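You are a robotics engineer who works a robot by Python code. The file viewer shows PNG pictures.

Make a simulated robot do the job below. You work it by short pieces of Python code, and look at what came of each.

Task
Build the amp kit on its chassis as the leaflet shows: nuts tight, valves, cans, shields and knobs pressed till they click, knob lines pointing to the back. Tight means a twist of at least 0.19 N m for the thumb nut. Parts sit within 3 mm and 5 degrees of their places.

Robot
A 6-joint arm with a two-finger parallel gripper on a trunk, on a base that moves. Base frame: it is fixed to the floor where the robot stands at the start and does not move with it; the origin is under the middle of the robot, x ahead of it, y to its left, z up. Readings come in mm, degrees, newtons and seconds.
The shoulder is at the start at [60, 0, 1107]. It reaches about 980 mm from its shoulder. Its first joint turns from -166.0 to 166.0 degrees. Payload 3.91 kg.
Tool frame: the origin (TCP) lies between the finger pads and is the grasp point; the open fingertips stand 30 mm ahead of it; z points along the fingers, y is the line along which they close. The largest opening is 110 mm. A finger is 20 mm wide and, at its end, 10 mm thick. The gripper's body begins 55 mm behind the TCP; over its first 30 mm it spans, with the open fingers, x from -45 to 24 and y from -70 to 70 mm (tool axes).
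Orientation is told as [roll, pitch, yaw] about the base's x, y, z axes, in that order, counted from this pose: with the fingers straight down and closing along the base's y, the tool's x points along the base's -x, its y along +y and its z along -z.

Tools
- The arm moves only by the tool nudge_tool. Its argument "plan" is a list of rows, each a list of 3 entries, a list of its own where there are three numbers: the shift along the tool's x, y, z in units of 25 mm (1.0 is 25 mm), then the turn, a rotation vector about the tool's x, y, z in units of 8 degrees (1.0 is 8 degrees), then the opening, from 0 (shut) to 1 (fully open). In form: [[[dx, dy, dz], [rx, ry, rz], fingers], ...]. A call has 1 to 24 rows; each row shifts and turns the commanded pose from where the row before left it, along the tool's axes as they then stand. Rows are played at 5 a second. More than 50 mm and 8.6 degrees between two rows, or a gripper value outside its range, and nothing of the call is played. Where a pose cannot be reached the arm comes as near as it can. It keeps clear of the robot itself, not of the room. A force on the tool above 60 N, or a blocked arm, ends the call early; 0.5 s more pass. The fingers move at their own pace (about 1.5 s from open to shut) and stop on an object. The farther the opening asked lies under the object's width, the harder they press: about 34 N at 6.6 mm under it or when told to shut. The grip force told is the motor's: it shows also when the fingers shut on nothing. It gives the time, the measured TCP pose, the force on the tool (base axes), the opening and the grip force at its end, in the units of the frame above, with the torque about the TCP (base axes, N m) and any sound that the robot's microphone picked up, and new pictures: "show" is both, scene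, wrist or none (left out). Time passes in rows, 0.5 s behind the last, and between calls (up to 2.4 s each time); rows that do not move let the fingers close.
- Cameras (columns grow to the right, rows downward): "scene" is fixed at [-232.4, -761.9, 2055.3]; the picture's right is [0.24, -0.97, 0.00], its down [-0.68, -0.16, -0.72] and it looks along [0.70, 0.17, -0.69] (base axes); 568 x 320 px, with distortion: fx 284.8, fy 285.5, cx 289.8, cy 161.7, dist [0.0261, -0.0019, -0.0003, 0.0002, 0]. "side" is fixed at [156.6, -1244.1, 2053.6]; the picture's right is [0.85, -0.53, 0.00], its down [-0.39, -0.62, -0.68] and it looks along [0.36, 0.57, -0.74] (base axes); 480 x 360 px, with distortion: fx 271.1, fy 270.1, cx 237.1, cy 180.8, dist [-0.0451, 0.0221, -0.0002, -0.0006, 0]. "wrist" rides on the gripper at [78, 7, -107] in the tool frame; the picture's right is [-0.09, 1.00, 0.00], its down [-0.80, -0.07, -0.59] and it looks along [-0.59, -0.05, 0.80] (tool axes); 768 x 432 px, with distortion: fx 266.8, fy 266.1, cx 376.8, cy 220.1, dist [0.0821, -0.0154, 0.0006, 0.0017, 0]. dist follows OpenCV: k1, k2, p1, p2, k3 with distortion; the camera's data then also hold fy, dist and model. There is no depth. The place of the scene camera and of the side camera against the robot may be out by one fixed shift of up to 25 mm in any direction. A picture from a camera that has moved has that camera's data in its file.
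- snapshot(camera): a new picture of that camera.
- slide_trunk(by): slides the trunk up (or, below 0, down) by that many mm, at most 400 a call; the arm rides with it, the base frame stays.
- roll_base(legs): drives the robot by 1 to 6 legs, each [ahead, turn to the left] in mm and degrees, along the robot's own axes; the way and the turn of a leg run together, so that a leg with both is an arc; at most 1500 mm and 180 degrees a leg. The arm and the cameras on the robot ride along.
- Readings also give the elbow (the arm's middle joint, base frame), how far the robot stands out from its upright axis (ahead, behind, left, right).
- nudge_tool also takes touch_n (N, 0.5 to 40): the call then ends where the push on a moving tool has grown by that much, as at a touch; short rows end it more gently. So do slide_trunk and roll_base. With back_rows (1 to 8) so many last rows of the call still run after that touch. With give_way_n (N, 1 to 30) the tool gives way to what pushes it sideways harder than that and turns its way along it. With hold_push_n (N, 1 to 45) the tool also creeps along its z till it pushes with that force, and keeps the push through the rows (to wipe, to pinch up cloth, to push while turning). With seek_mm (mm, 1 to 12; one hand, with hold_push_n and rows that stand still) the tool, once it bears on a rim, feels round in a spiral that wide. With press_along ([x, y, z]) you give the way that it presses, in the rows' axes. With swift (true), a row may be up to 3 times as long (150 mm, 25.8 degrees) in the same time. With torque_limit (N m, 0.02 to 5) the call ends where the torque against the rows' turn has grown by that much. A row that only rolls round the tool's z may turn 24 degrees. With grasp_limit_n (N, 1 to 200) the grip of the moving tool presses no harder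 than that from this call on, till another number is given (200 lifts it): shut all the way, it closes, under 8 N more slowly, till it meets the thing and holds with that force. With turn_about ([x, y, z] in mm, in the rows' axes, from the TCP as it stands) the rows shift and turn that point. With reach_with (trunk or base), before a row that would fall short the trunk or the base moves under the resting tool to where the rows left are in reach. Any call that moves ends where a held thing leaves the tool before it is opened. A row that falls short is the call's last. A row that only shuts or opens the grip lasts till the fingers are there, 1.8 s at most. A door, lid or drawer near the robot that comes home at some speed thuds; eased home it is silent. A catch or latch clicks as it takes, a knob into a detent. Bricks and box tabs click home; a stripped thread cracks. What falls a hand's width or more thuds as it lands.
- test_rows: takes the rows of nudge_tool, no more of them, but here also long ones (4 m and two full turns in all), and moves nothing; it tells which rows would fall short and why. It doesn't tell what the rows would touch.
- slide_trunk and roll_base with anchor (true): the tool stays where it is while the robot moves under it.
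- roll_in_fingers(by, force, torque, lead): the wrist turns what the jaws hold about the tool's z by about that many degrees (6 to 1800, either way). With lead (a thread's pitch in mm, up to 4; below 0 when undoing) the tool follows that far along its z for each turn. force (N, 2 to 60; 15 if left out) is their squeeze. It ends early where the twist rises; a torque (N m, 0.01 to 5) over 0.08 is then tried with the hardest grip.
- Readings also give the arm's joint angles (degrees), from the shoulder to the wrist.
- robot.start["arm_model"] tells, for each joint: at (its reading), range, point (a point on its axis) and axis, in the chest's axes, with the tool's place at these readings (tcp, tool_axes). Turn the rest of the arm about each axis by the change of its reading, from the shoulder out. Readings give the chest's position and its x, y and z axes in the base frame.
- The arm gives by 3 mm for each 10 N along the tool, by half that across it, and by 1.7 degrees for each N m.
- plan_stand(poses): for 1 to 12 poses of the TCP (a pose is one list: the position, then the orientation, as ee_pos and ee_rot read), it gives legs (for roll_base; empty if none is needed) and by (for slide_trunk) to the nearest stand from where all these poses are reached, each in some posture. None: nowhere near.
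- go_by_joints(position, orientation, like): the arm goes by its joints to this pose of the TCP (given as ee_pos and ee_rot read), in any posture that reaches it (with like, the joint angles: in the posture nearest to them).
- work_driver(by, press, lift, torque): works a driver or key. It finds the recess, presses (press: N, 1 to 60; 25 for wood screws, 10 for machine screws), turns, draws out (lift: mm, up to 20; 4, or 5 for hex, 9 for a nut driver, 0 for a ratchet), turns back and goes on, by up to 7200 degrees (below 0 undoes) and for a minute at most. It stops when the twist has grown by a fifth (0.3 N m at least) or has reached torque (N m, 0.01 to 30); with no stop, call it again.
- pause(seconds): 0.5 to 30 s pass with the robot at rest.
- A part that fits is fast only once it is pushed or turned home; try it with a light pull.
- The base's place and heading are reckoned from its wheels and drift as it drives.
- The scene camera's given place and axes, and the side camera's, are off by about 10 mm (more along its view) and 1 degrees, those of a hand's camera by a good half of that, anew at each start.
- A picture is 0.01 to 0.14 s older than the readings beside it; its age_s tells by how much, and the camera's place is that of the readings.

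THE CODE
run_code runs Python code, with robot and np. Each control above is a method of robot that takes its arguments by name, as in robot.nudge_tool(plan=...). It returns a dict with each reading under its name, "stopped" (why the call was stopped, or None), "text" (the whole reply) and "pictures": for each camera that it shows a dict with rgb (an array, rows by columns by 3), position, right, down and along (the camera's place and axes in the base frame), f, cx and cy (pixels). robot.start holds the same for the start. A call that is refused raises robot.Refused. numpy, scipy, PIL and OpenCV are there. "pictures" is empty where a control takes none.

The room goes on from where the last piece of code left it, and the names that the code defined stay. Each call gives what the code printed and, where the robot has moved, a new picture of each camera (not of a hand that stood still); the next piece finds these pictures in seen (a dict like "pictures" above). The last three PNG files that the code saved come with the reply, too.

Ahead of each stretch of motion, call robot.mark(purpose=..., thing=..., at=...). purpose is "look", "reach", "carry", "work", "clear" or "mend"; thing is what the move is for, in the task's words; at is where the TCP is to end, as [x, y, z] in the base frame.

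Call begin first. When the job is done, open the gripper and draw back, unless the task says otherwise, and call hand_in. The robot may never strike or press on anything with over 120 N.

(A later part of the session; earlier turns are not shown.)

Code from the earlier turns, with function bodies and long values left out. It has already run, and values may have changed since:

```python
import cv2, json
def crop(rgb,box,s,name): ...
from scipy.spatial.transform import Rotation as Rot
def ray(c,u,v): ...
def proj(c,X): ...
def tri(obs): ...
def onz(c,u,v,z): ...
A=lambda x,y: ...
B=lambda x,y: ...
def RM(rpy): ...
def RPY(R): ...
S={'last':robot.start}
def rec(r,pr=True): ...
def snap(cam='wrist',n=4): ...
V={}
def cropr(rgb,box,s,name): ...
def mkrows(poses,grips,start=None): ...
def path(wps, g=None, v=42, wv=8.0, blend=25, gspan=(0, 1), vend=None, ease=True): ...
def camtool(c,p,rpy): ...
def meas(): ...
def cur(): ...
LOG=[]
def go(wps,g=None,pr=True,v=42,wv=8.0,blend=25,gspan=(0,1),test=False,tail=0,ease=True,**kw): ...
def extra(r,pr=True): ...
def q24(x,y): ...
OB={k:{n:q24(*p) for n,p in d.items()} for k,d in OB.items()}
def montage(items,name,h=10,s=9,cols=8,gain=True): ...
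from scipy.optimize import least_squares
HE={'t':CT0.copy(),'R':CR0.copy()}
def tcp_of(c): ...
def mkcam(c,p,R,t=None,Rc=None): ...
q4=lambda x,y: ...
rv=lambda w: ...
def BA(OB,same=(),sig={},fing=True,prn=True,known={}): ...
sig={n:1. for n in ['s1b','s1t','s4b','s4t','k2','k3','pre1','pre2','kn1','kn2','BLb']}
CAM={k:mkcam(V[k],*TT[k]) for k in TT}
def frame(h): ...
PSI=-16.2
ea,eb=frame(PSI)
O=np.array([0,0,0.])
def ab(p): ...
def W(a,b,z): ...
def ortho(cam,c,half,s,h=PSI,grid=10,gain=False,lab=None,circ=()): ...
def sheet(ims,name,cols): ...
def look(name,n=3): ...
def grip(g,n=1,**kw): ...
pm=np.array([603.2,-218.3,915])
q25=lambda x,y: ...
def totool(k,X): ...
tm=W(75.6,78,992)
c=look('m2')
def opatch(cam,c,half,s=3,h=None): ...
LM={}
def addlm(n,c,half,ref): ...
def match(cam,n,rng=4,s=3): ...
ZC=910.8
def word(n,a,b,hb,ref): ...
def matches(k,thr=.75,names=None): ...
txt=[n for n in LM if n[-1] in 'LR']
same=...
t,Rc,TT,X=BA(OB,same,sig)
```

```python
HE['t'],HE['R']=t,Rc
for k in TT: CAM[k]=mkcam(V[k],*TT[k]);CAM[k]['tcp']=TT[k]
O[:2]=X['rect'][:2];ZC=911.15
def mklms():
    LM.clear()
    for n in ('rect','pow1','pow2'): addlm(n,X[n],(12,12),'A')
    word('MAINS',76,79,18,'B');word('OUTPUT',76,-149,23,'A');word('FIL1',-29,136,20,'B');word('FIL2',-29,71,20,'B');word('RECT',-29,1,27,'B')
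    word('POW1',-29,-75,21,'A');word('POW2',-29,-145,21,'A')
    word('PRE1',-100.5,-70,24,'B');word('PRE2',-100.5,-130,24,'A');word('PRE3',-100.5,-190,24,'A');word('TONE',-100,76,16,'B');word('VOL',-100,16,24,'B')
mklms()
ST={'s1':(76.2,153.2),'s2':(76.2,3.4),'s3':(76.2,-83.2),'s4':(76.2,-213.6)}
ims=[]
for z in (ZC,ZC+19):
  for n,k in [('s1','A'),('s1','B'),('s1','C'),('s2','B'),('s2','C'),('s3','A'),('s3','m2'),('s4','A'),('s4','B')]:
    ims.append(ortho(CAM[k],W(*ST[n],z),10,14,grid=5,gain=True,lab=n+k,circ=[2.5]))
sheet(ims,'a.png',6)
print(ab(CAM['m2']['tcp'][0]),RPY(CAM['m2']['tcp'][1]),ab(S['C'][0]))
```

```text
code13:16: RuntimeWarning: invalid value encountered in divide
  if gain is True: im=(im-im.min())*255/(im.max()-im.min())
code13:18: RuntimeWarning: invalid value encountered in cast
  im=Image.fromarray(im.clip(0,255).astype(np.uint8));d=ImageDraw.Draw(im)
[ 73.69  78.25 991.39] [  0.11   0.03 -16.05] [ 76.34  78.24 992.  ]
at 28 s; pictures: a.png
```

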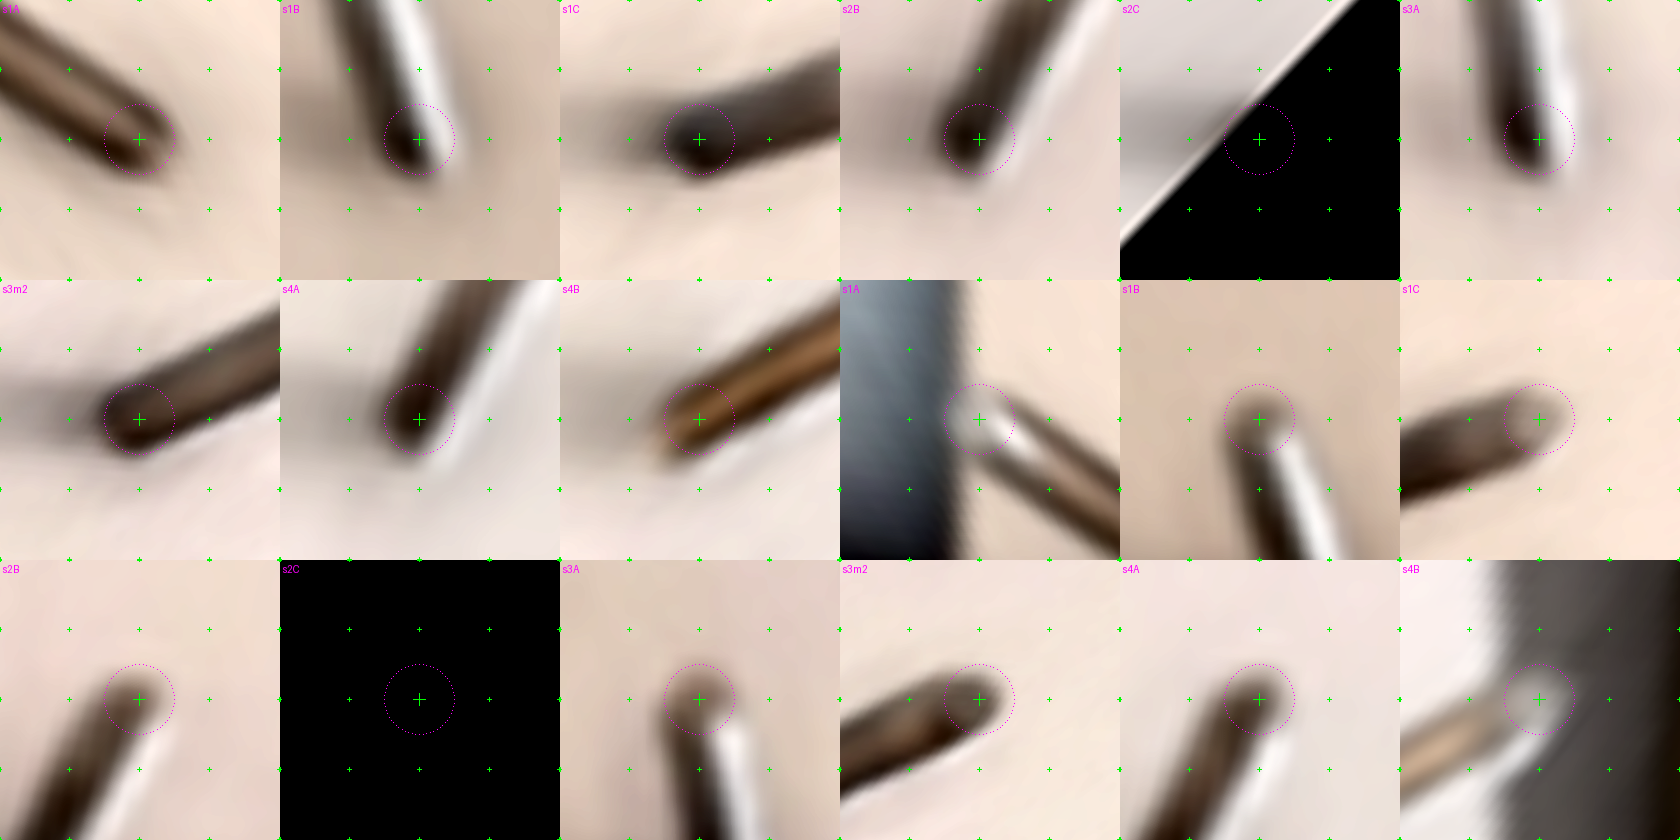

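```python
ST={'s1':(75.9,153.2),'s2':(75.9,3.4),'s3':(75.9,-83.1),'s4':(75.9,-213.4)}
def localize(k,thr=.8,extra_obs=None,pr=True):
    cam=CAM[k];ms=matches(k,thr);p0,R0_=tcp_of(V[k])
    Xs=[LM[n]['X'] for n in ms];us=[ms[n][0] for n in ms]
    if extra_obs:
        for Xw,u in extra_obs: Xs.append(Xw);us.append(u)
    if not Xs: print('no landmarks');return cam['tcp']
    Xs=np.array(Xs);us=np.array(us)
    def res(x):
        c=mkcam(V[k],p0+x[:3],rv(x[3:])@R0_)
        return np.r_[x[:3]/.6,x[3:]/.12,((proj(c,Xs)-us)/.25).ravel()]
    s=least_squares(res,np.zeros(6),loss='soft_l1',f_scale=1.5);x=s.x
    p,R=p0+x[:3],rv(x[3:])@R0_
    CAM[k]=mkcam(V[k],p,R);CAM[k]['tcp']=(p,R)
    if pr: print('loc',k,len(Xs),'lm',list(ms),'dx',x,'rms px %.2f'%(np.sqrt(np.mean(s.fun[6:]**2))*.25),'\n   TCP ab',ab(p),RPY(R),' C ab',ab(S['C'][0]))
    return p,R
def rel(da=0,db=0,dz=0): return S['C'][0]+da*ea+db*eb+np.array([0,0,dz])
r=go([(rel(2.4,0,-6),[0,0,-16.3])])
look('m3');localize('m3');
```

```text
t 29.1 pos [ 516.8 -700.6  985.5] rot [  0.2   0.2 -16.1] F [1.0, -0.1, -18.3] T [-0.02, -0.08, 0.04] grip 84.7 33.8 stopped None
   M-C [-2.31  1.07 -0.5 ] [0.25 0.14 0.2 ]
   >> ["joints allow a turn about the tool's z of: [190.0, -140.0]"]
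loc m3 3 lm ['pow1', 'OUTPUTL', 'OUTPUTR'] dx [ 0.39  0.15 -0.71  0.06 -0.05 -0.05] rms px 0.04 
   TCP ab [ 76.49  78.27 985.05] [  0.18   0.09 -16.08]  C ab [ 78.74  78.24 986.  ]
at 29 s; pictures: scene, wrist, side
```

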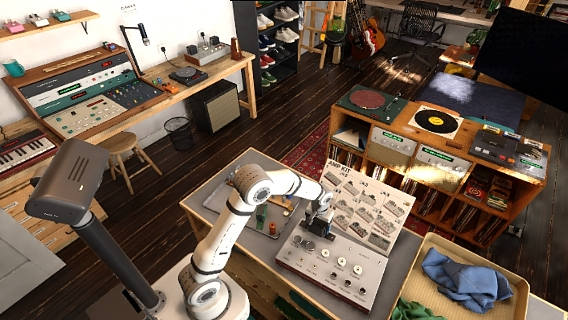

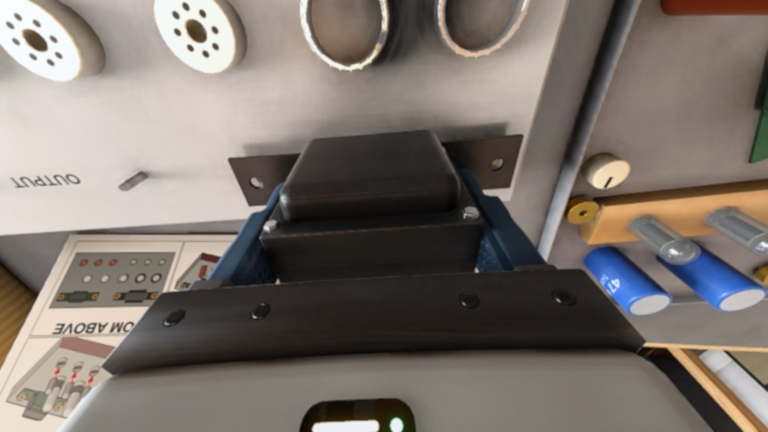

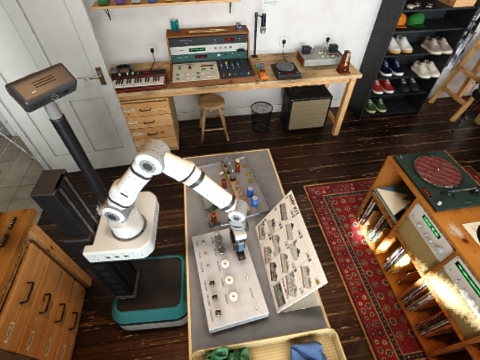

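```python
C0=S['C']
r=go([(rel(-0.3,0,-30),None)],v=5,ease=False,touch_n=12)
print(ab(meas()[0]))
look('m4');localize('m4');
cropr(V['m4']['rgb'],(100,0,668,300),2.5,'a.png')
```

```text
t 31.0 pos [ 517.2 -701.7  962.7] rot [  0.2   0.2 -16.1] F [0.4, 3.9, -16.7] T [-0.01, -0.04, -0.05] grip 84.7 34.0 stopped stopped in row 7: the force on the tool changed by as much as was asked; the commanded pose now lies on the row's line, as far along as the tool got
   >> ["joints allow a turn about the tool's z of: [190.0, -140.0]", "stopped in row 7: the force on the tool changed by as much as was asked; the commanded pose now lies on the row's line, as far along as the tool got"]
[ 76.92  77.68 962.7 ]
loc m4 1 lm ['OUTPUTL'] dx [-0.14  0.12 -0.2   0.03 -0.   -0.03] rms px 0.02 
   TCP ab [ 77.15  77.62 963.67] [  0.18   0.11 -16.  ]  C ab [ 76.92  77.68 962.7 ]
at 31 s; pictures: scene, wrist, side, a.png
```

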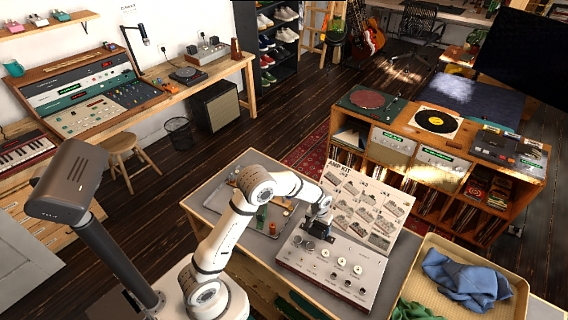

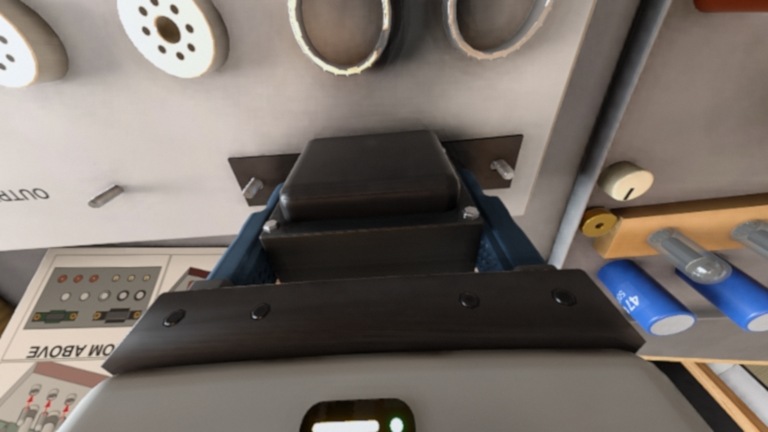

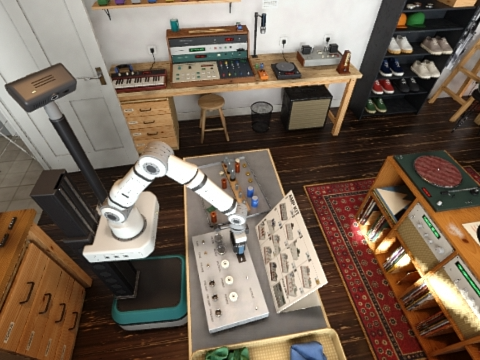

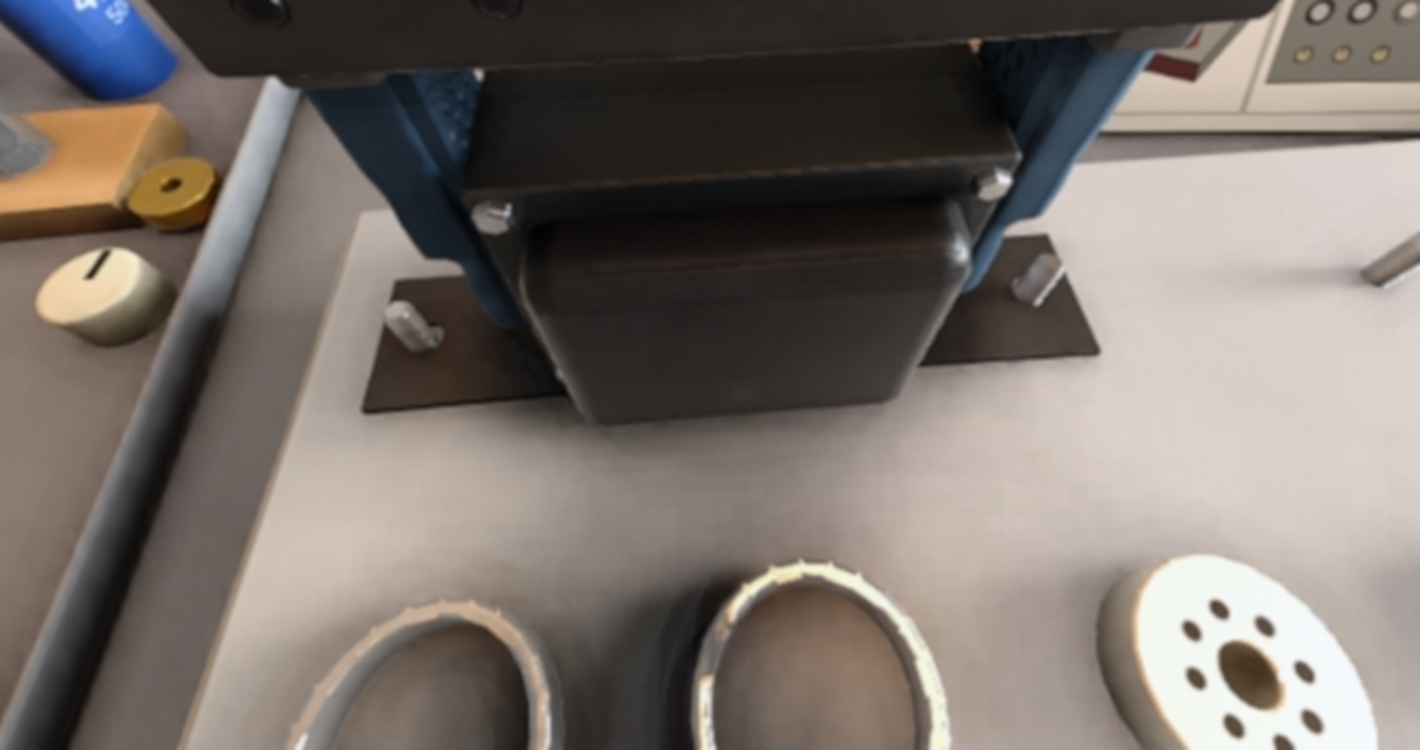

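```python
gc=(X['gh1']+X['gh2'])/2;d=X['gh2']-X['gh1'];gh=np.degrees(np.arctan2(d[1],d[0]))-90;print(gc,gh,np.linalg.norm(d))
print(tri([(CAM['B'],*q24(190,178)),(CAM['C'],*q24(862,390))]),tri([(CAM['B'],*q24(182,311)),(CAM['C'],*q24(944,568)),(CAM['D'],*q24(1479,287))]))
sheet([ortho(CAM[k],gc+[0,0,z],(40,80),4.5,gh,gain=.7) for z in (0,60) for k in 'BCD'],'a.png',2)
```

```text
[ 577.67 -414.37  864.21] -81.95367238179924 130.16958316716315
(array([ 609.09, -421.28,  920.32]), [0.5, 0.5]) (array([ 547.4 , -429.43,  918.66]), [0.5, 0.7, 0.5])
at 31 s; pictures: a.png
```

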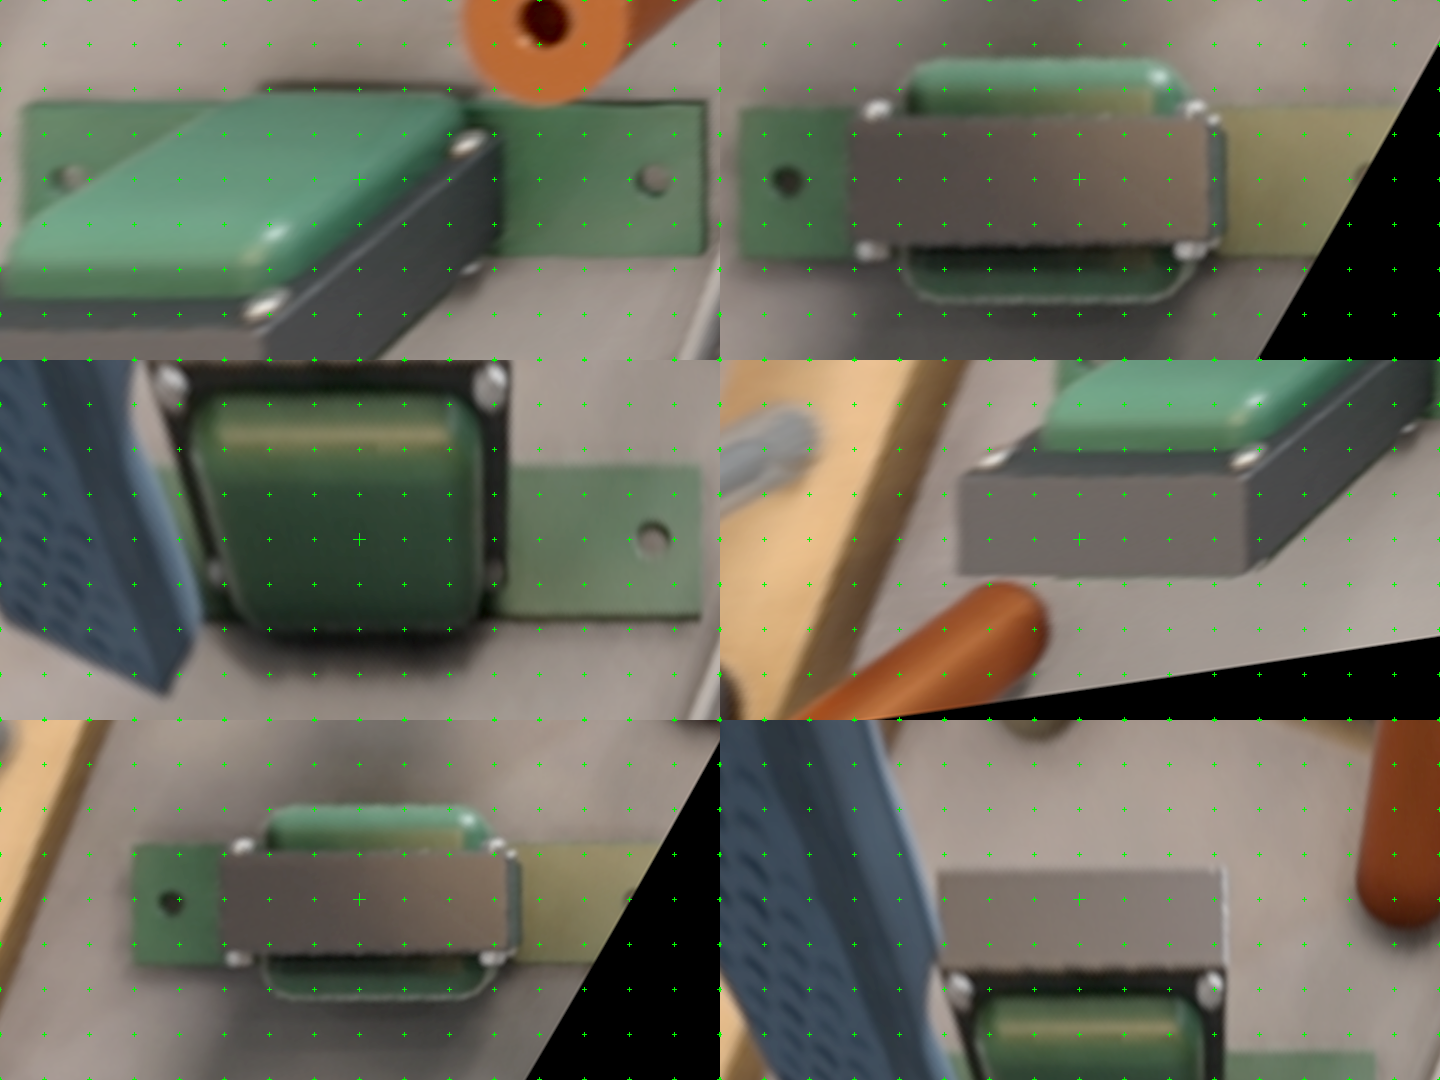

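```python
S['C']=(C0[0]+(-0.3*ea+np.array([0,0,-30]))*(C0[0][2]-962.7)/30,C0[1])
def send(poses,grips,pr=True,tail=0,**kw):
    C0=S['C'];rows=mkrows(poses,grips)+[[[0,0,0],[0,0,0],float(grips[-1])]]*tail
    for i in range(0,len(rows),24):
        r=robot.nudge_tool(plan=rows[i:i+24],**kw);rec(r,pr)
        if r['stopped']: break
    S['g']=grips[-1]
    if r['stopped']:
        import re
        m=re.search(r'row (\d+)',r['stopped']);j=min(i+int(m.group(1))-1,len(poses)-1) if m else len(poses)-1
        S['g']=grips[j];allp=[C0]+list(poses);a,b=allp[j][0],allp[j+1][0];d=b-a
        if d@d>1e-6 and 'line' in r['stopped']:
            f=(meas()[0]-a)@d/(d@d);fr=np.clip(f,0,1)
            Rr=allp[j][1]@Rot.from_rotvec(Rot.from_matrix(allp[j][1].T@allp[j+1][1]).as_rotvec()*fr).as_matrix()
            S['C']=(a+f*d,Rr)
        else: S['C']=meas()
    elif 'hold_push_n' in kw or 'give_way_n' in kw: S['C']=meas()
    else: S['C']=poses[-1]
    y=RPY(S['C'][1])[2];S['yaw']=y+360*round((S.get('yaw_t',y)-y)/360)
    e=meas()[0]-S['C'][0];er=np.degrees(Rot.from_matrix(meas()[1]@S['C'][1].T).as_rotvec())
    LOG.append((S['C'],e,er,r['joint angles']))
    if pr: print('   M-C',e,er,'M ab',ab(meas()[0]))
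    extra(r,pr);return r
def go(wps,g=None,pr=True,v=42,wv=8.0,blend=25,gspan=(0,1),test=False,tail=0,ease=True,pre=None,**kw):
    poses,grips,Y=path(wps,g,v,wv,blend,gspan,ease=ease);S['yaw_t']=Y[-1,5]
    if test:
        print(len(poses),robot.test_rows(plan=mkrows(poses,grips)[:24])['text']);return
    return send(poses,grips,pr,tail,**kw)
def extra(r,pr=True):
    ex=[l for l in r['text'].split('\n') if not l.startswith(('time','ee_','contact_force','ft_torque','grip_width','finger_force','joint angles','elbow','trunk travel','robot x','stands out','chest','stopped'))]
    if pr and ex: print('   >>',ex)
robot.mark(purpose='clear',thing='mains transformer',at=rel(0,0,70).tolist())
r=grip(0.92)
look('m5');localize('m5')
pg=np.array([577.7,-414.4,912])
robot.mark(purpose='reach',thing='output transformer',at=pg.tolist())
r=go([(rel(0,0,85),None),(pg+[0,0,125],[0,0,-82]),(pg+[0,0,55],None)],blend=30)
look('g0')
cropr(V['m5']['rgb'],(100,0,668,300),2.5,'a.png');cropr(V['g0']['rgb'],(0,0,768,290),2.4,'b.png')
sheet([ortho(CAM['g0'],gc+[0,0,z],(40,80),7,gh,gain=.7) for z in (0,55)],'c.png',1)
```

```text
t 32.5 pos [ 518.1 -703.3  963.5] rot [  0.2   0.2 -16.1] F [0.1, 0.4, 0.5] T [-0.02, 0.01, -0.02] grip 100.9 0.1 stopped None
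   >> ['mean force: [0.05, 0.67, -2.69]', "joints allow a turn about the tool's z of: [190.0, -140.0]"]
loc m5 1 lm ['OUTPUTL'] dx [-0.54  0.24 -0.42  0.07  0.   -0.08] rms px 0.05 
   TCP ab [ 77.63  76.67 962.62] [  0.19   0.1  -16.2 ]  C ab [ 78.51  78.24 962.7 ]
t 35.4 pos [ 575.8 -416.7  968.8] rot [ -0.2   0.  -81.9] F [0.9, -0.6, -0.7] T [0.0, 0.02, 0.0] grip 100.9 0.1 stopped None
   M-C [-1.9 -2.3  1.8] [-0.03  0.2   0.1 ] M ab [ 53.68 367.71 968.8 ]
   >> ["joints allow a turn about the tool's z of: [90.0, -240.0]"]
at 35 s; pictures: scene, wrist, side, a.png, b.png, c.png
```

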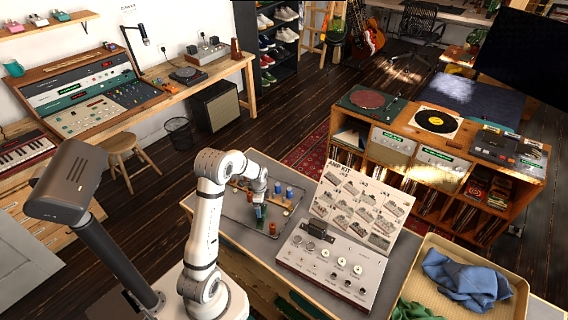

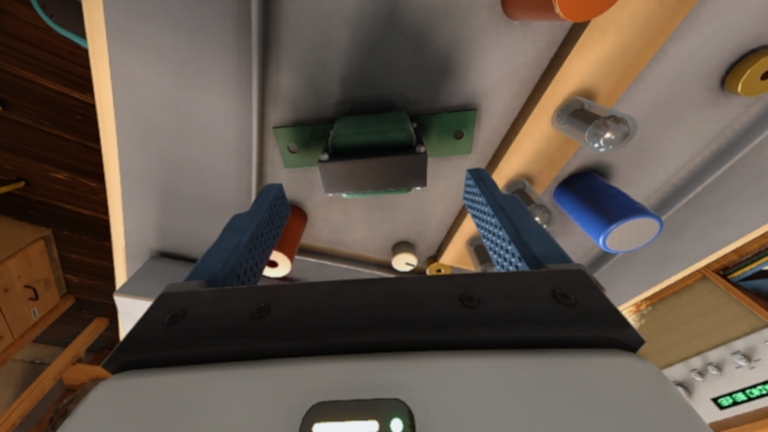

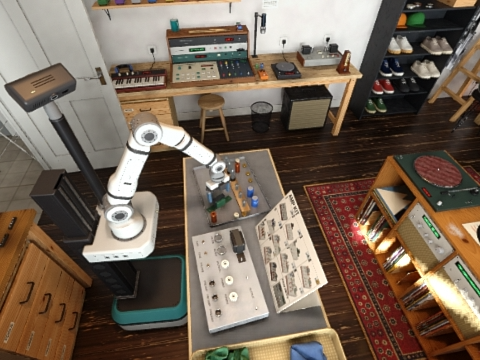

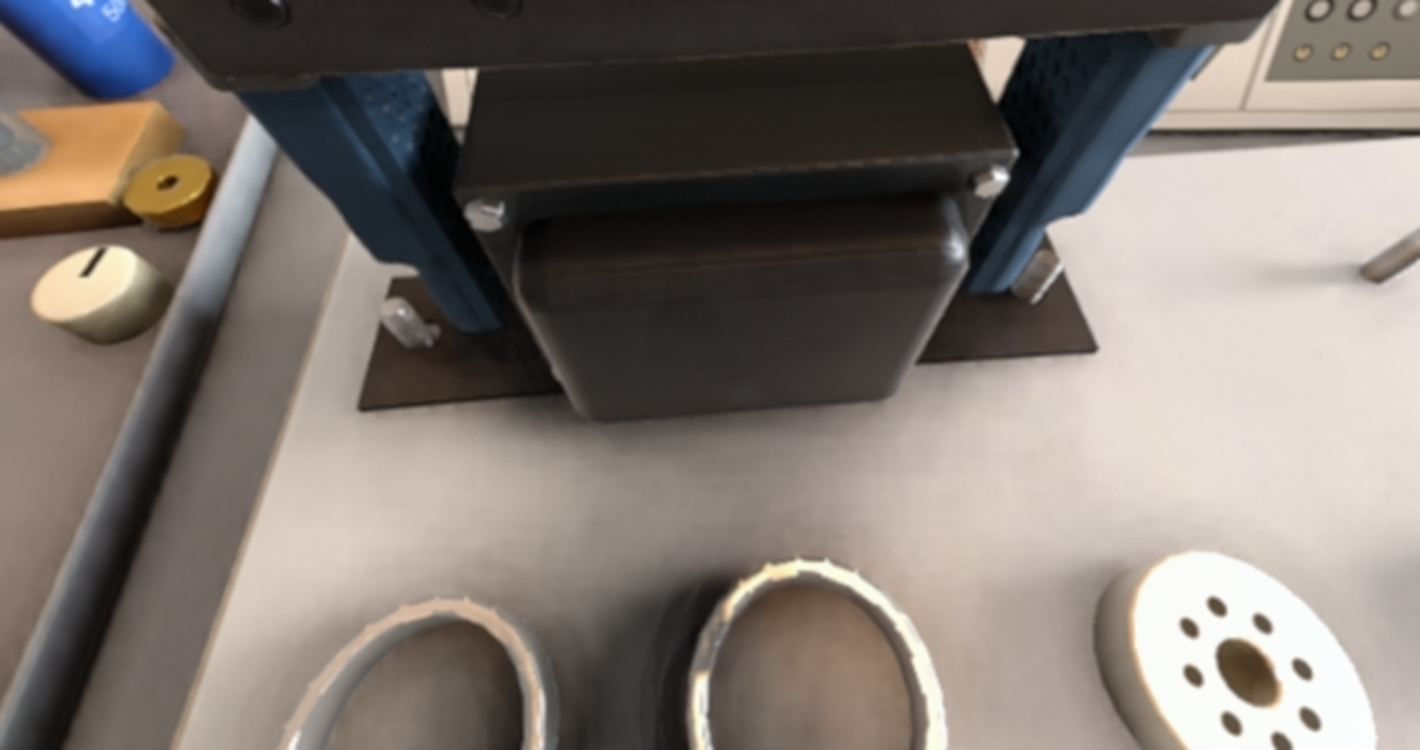

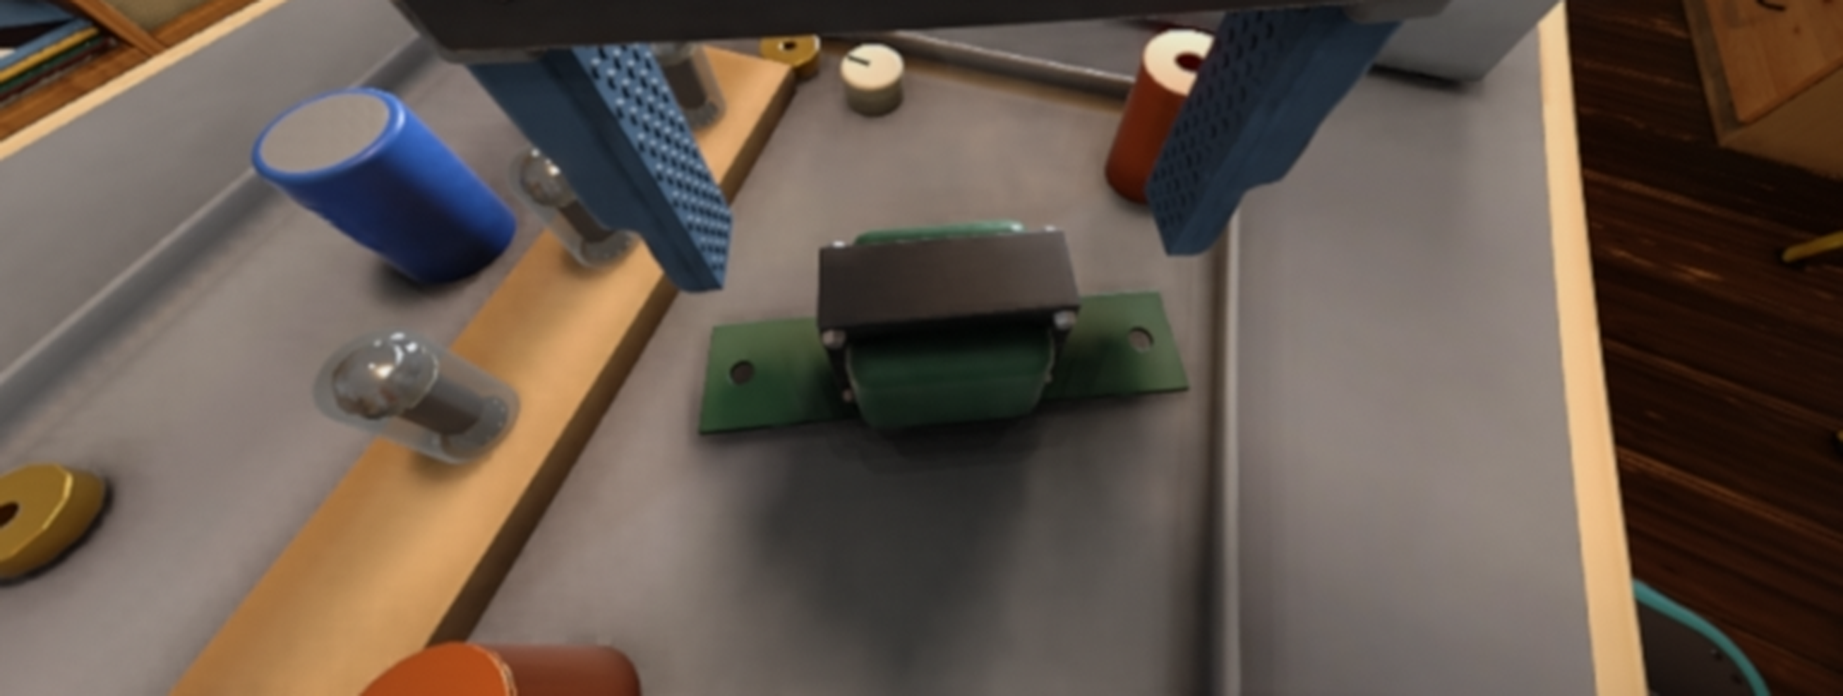

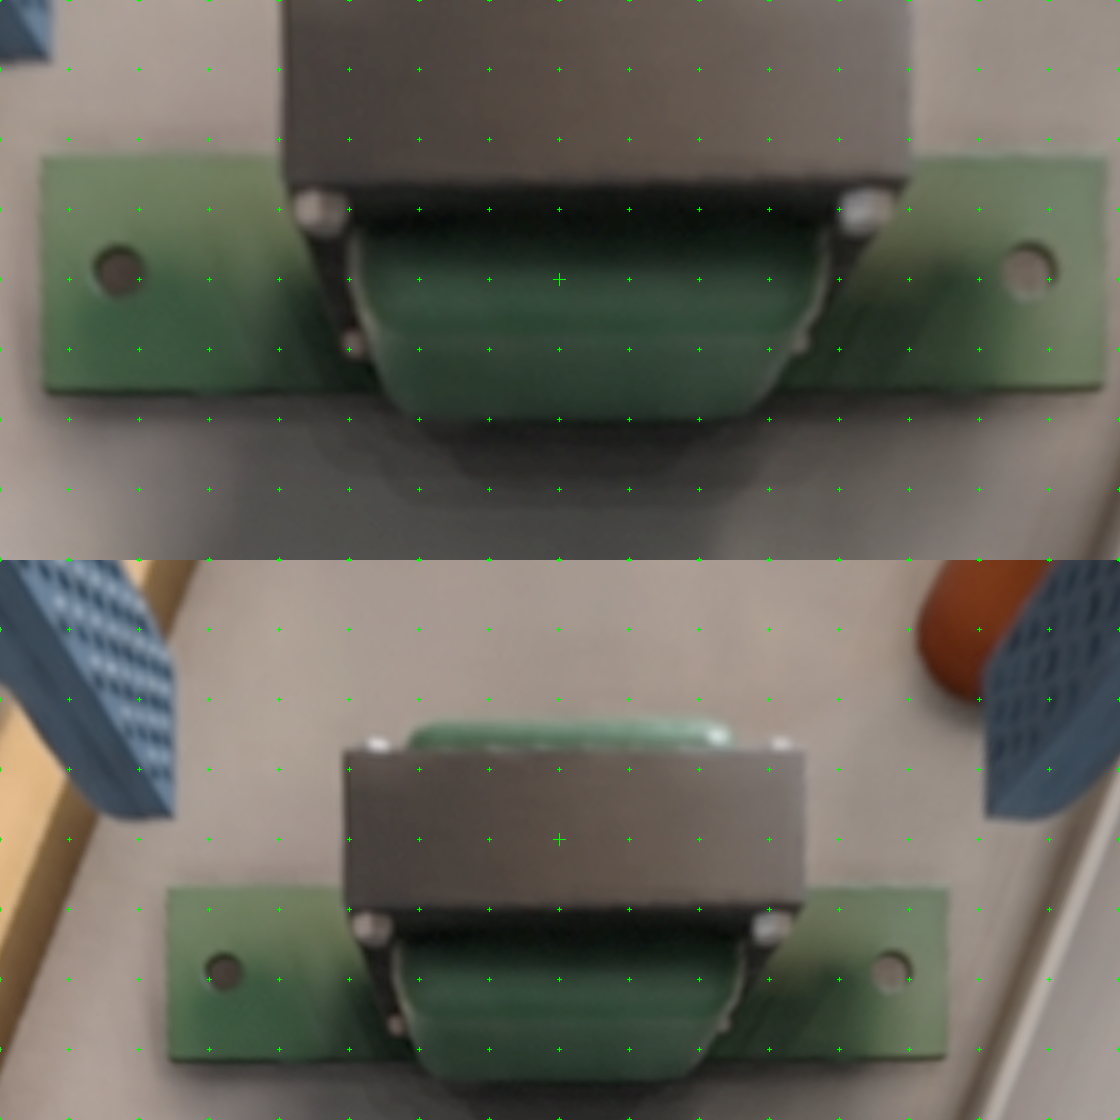

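```python
OB['g0']={n:q24(*p) for n,p in dict(gh2=(741,371),gh1=(1141,339),gc3=(712,326),gc4=(698,433),gc1=(1188,388),gc2=(1160,292),kn1=(871,66),n4=(789,46)).items()}
t,Rc,TT,X2=BA(OB,same,sig)
for n in ['rect','pow2','MAINSL','gh1','gh2','n4','kn1','sh1','sh2']: print(n,X2[n],X2[n]-X[n])
c=CAM['g0'];g1=onz(c,*OB['g0']['gh1'],864.1);g2=onz(c,*OB['g0']['gh2'],864.1)
print(totool('g0',g1),totool('g0',g2),c['tcp'][0],S['C'][0])
dxy=(g1+g2)/2-c['tcp'][0];dxy[2]=0;print(dxy)
tg=S['C'][0]+dxy;tg[2]=911
r=go([(tg,None)],g=0.8,v=25)
look('g1')
r=grip(0)
look('g2')
cropr(V['g1']['rgb'],(100,0,668,300),2.5,'a.png');cropr(V['g2']['rgb'],(100,0,668,300),2.5,'b.png')
```

```text
cost 29.603488118928627 dt [-0.5   1.54  4.04] [0.52 0.4  0.72] dr [-0.14  0.03 -0.4 ] [0.08 0.11 0.09] w -0.5986520369307916
A [ 0.19  0.28 -0.18  0.03 -0.05 -0.  ]
B [-1.03 -0.14  0.16 -0.02  0.03 -0.03]
C [ 0.7  -0.47 -0.    0.02 -0.16  0.01]
D [-0.57  0.28  0.59 -0.19  0.1  -0.01]
m2 [-0.02  0.12 -0.07  0.01  0.06  0.  ]
m0 [-0.1  -0.72 -0.03  0.02  0.04  0.02]
g0 [ 0.68  0.53 -0.42  0.05 -0.07  0.03]
A {'s3t': [0.1, -0.9], 'k2': [0.1, 0.7]}
B {'s1b': [-1.2, 0.7], 'k2': [-0.1, -0.8], 'k3': [0.0, -0.8]}
C {'mc2': [0.7, 0.1], 'BLb': [-0.5, -1.3]}
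D {'BLb': [0.5, 1.6]}
m2 {}
m0 {}
g0 {'gc3': [-0.9, 0.1]}
fing {0: [-0.3, 0.3], 1: [-0.7, 0.4], 2: [0.5, 0.5], 3: [0.8, -0.2]}
rect [ 421.07 -754.64  926.9 ] [-0.6   0.2   0.76]
pow2 [ 380.45 -894.2   926.9 ] [-0.54  0.31  0.76]
MAINSL [ 518.61 -691.34  911.94] [-0.74  0.15  0.78]
gh1 [ 512.37 -423.65  865.02] [-0.85 -0.17  0.87]
gh2 [ 641.27 -405.45  865.09] [-0.85 -0.19  0.81]
n4 [ 651.74 -545.01  875.17] [-0.97  0.05  0.72]
kn1 [ 613.46 -530.16  879.67] [-0.87 -0.03  0.84]
sh1 [ 502.52 -492.88  924.  ] [-0.76 -0.04  0.8 ]
sh2 [ 659.44 -322.3   923.97] [-0.87 -0.09  0.78]
[  1.03 -65.49 104.68] [  0.82  65.21 104.44] [ 576.42 -417.09  968.66] [ 577.7 -414.4  967. ]
[-0.46  0.86  0.  ]
t 36.5 pos [ 576.6 -414.4  910.6] rot [ -0.2   0.  -81.9] F [-0.2, 0.0, -0.4] T [0.03, 0.01, 0.01] grip 87.9 0.1 stopped None
   M-C [-0.64 -0.86 -0.4 ] [-0.03  0.2   0.1 ] M ab [ 53.81 370.14 910.6 ]
   >> ["joints allow a turn about the tool's z of: [90.0, -250.0]"]
t 37.8 pos [ 577.  -414.3  910.8] rot [ -0.1   0.  -81.9] F [0.7, -0.3, 0.3] T [0.13, -0.16, 0.09] grip 66.0 33.8 stopped None
   >> ['mean force: [0.13, -0.02, 0.57]', "joints allow a turn about the tool's z of: [90.0, -250.0]"]
at 38 s; pictures: scene, wrist, side, a.png, b.png
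```

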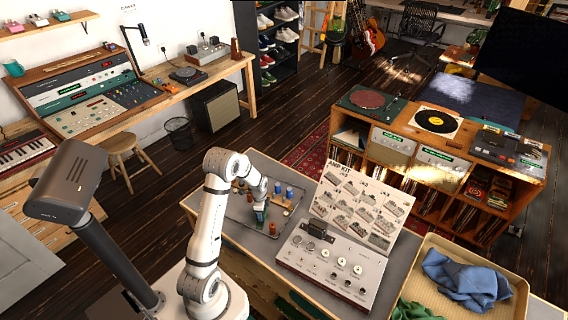

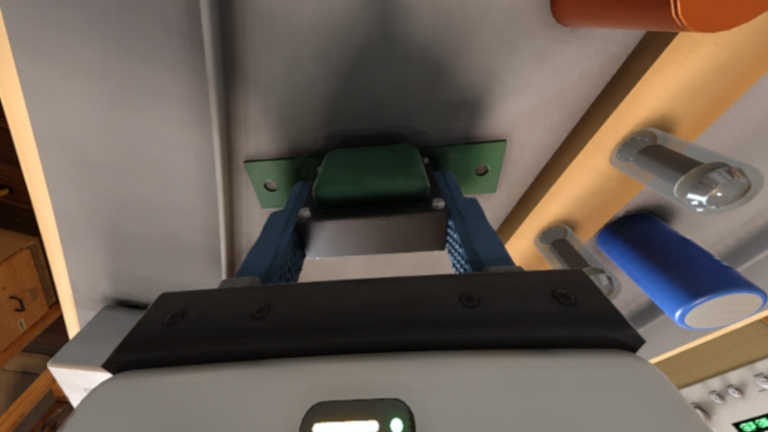

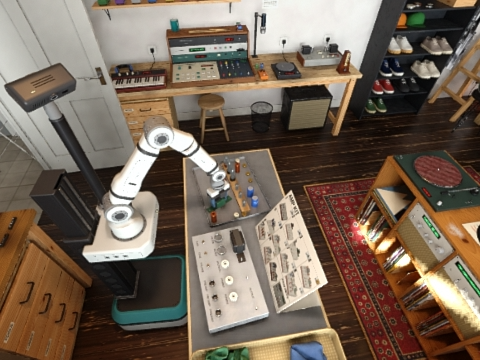

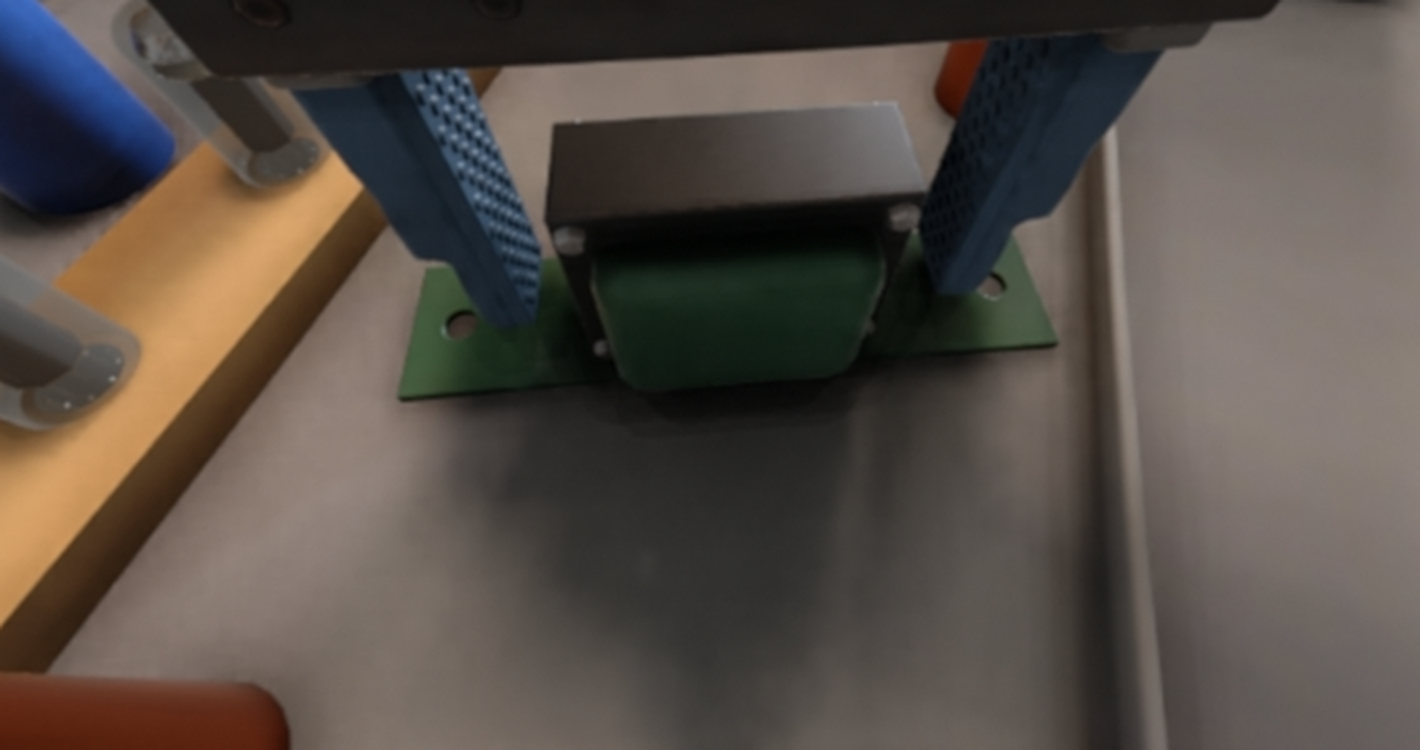

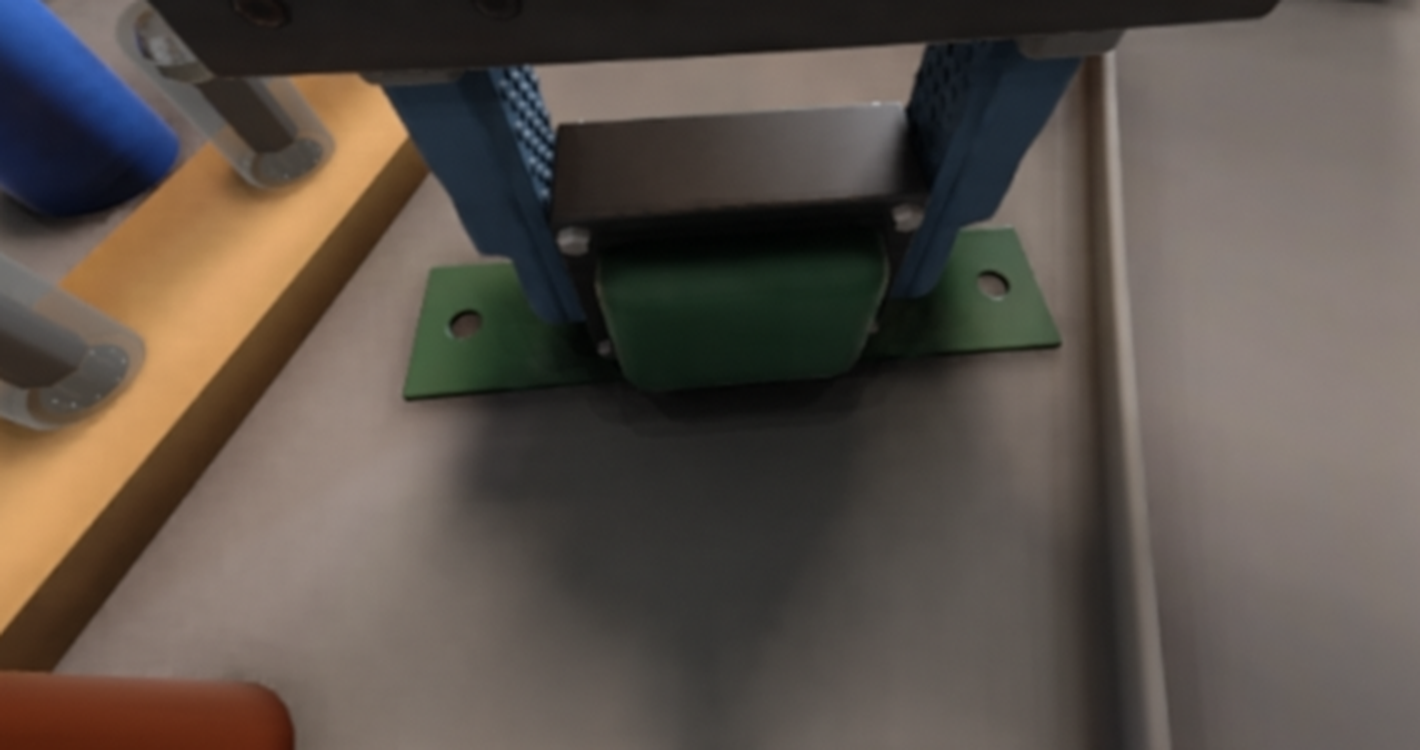

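```python
c=CAM['g2'];hg=[totool('g2',onz(c,*q25(*p),864.1)) for p in [(465,324),(993,284)]];print(hg)
tg=W(76.6,-148.25,986)
robot.mark(purpose='carry',thing='output transformer',at=W(75.9,-148.25,960).tolist())
p=S['C'][0]
r=go([(np.r_[p[:2],1062],None),(np.r_[tg[:2],1062],[0,0,PSI]),(tg,None)],v=42,blend=30)
look('g3');p,R=localize('g3')
print([ab(p+R@h) for h in hg])
cropr(V['g3']['rgb'],(100,0,668,300),2.5,'a.png')
```

```text
[array([-0.63, 64.97, 46.88]), array([ -0.84, -65.15,  47.02])]
t 42.1 pos [ 452.7 -919.4  986.1] rot [  0.1   0.2 -16.3] F [0.5, -0.4, -10.3] T [0.06, -0.05, 0.0] grip 66.0 34.0 stopped None
   M-C [-1.16 -0.83  0.1 ] [ 0.15  0.16 -0.1 ] M ab [  75.72 -149.37  986.1 ]
   >> ["joints allow a turn about the tool's z of: [210.0, -130.0]"]
no landmarks
[array([ 76.58, -85.  , 939.14]), array([  76.7 , -215.12,  938.99])]
at 42 s; pictures: scene, wrist, side, a.png
```

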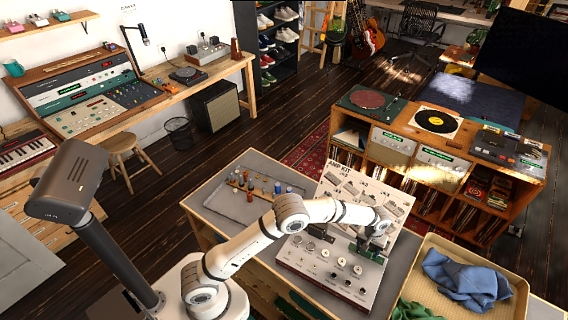

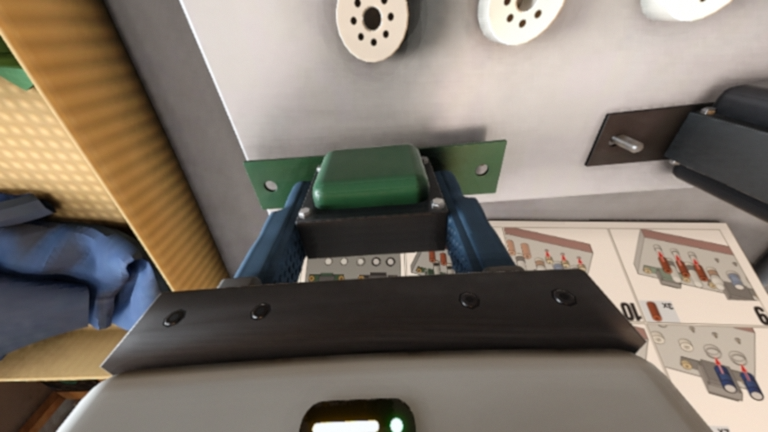

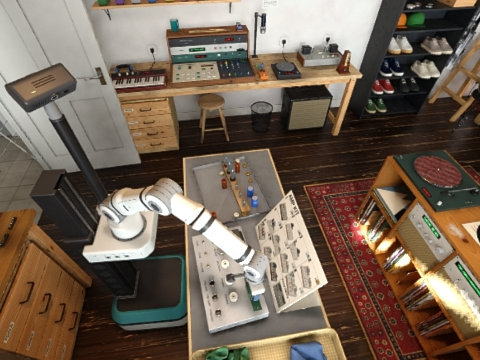

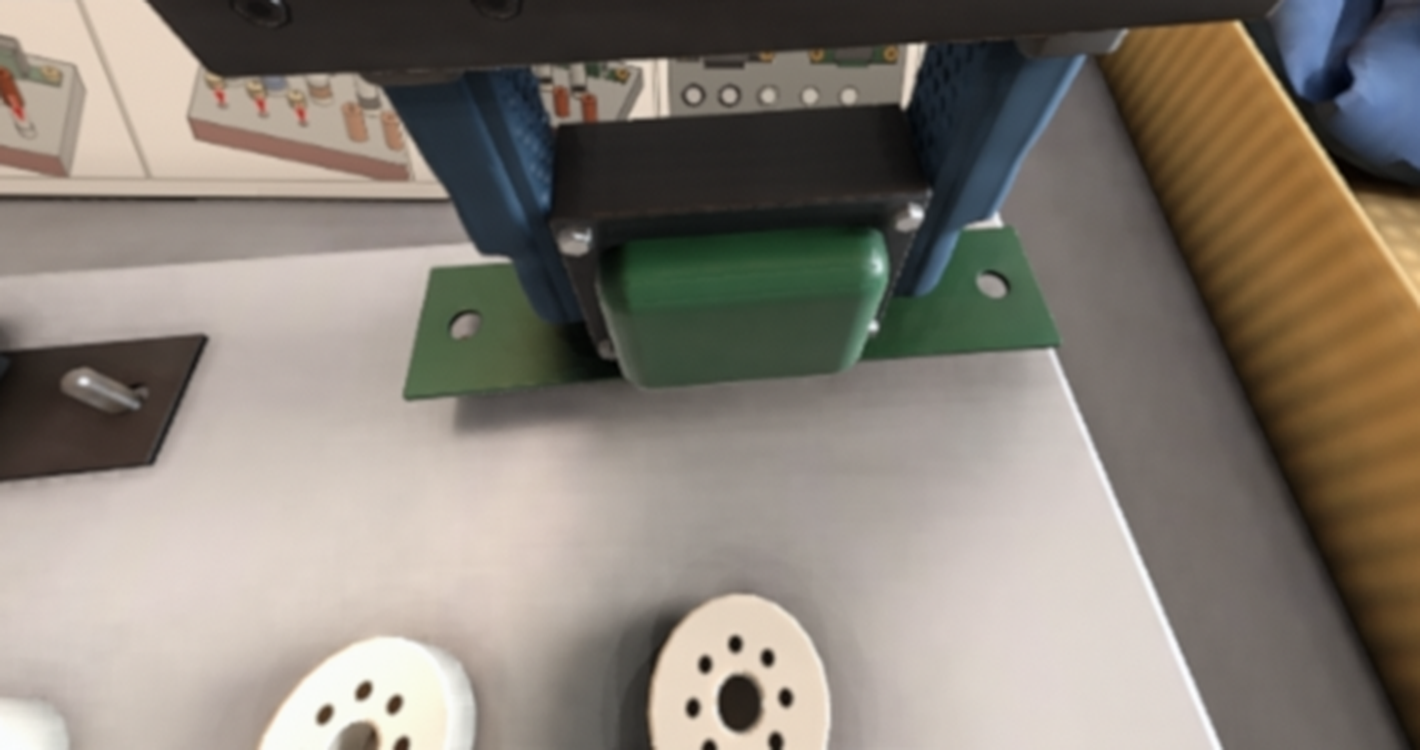

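```python
for n in ('rect','pow1','pow2'):
    addlm(n+'b',X[n]+7.5*ea,(4.5,10),'A')
p,R=localize('g3')
print([ab(p+R@h) for h in hg])
ims=[ortho(CAM['g3'],X[n],20,10,grid=5,circ=[8.75,17]) for n in ('pow1','pow2')]+[ortho(CAM['g3'],W(*ST['s2'],z),20,10,grid=5,circ=[2.5]) for z in (ZC+2,ZC+19)]
sheet(ims,'a.png',4)
```

```text
loc g3 2 lm ['pow1b', 'pow2b'] dx [-0.12 -0.85 -0.1  -0.03  0.   -0.02] rms px 0.05 
   TCP ab [  76.19 -150.81  985.92] [ -0.03   0.19 -16.26]  C ab [  76.6  -148.25  986.  ]
[array([ 76.73, -85.87, 939.01]), array([  76.81, -215.99,  938.92])]
at 42 s; pictures: a.png
```

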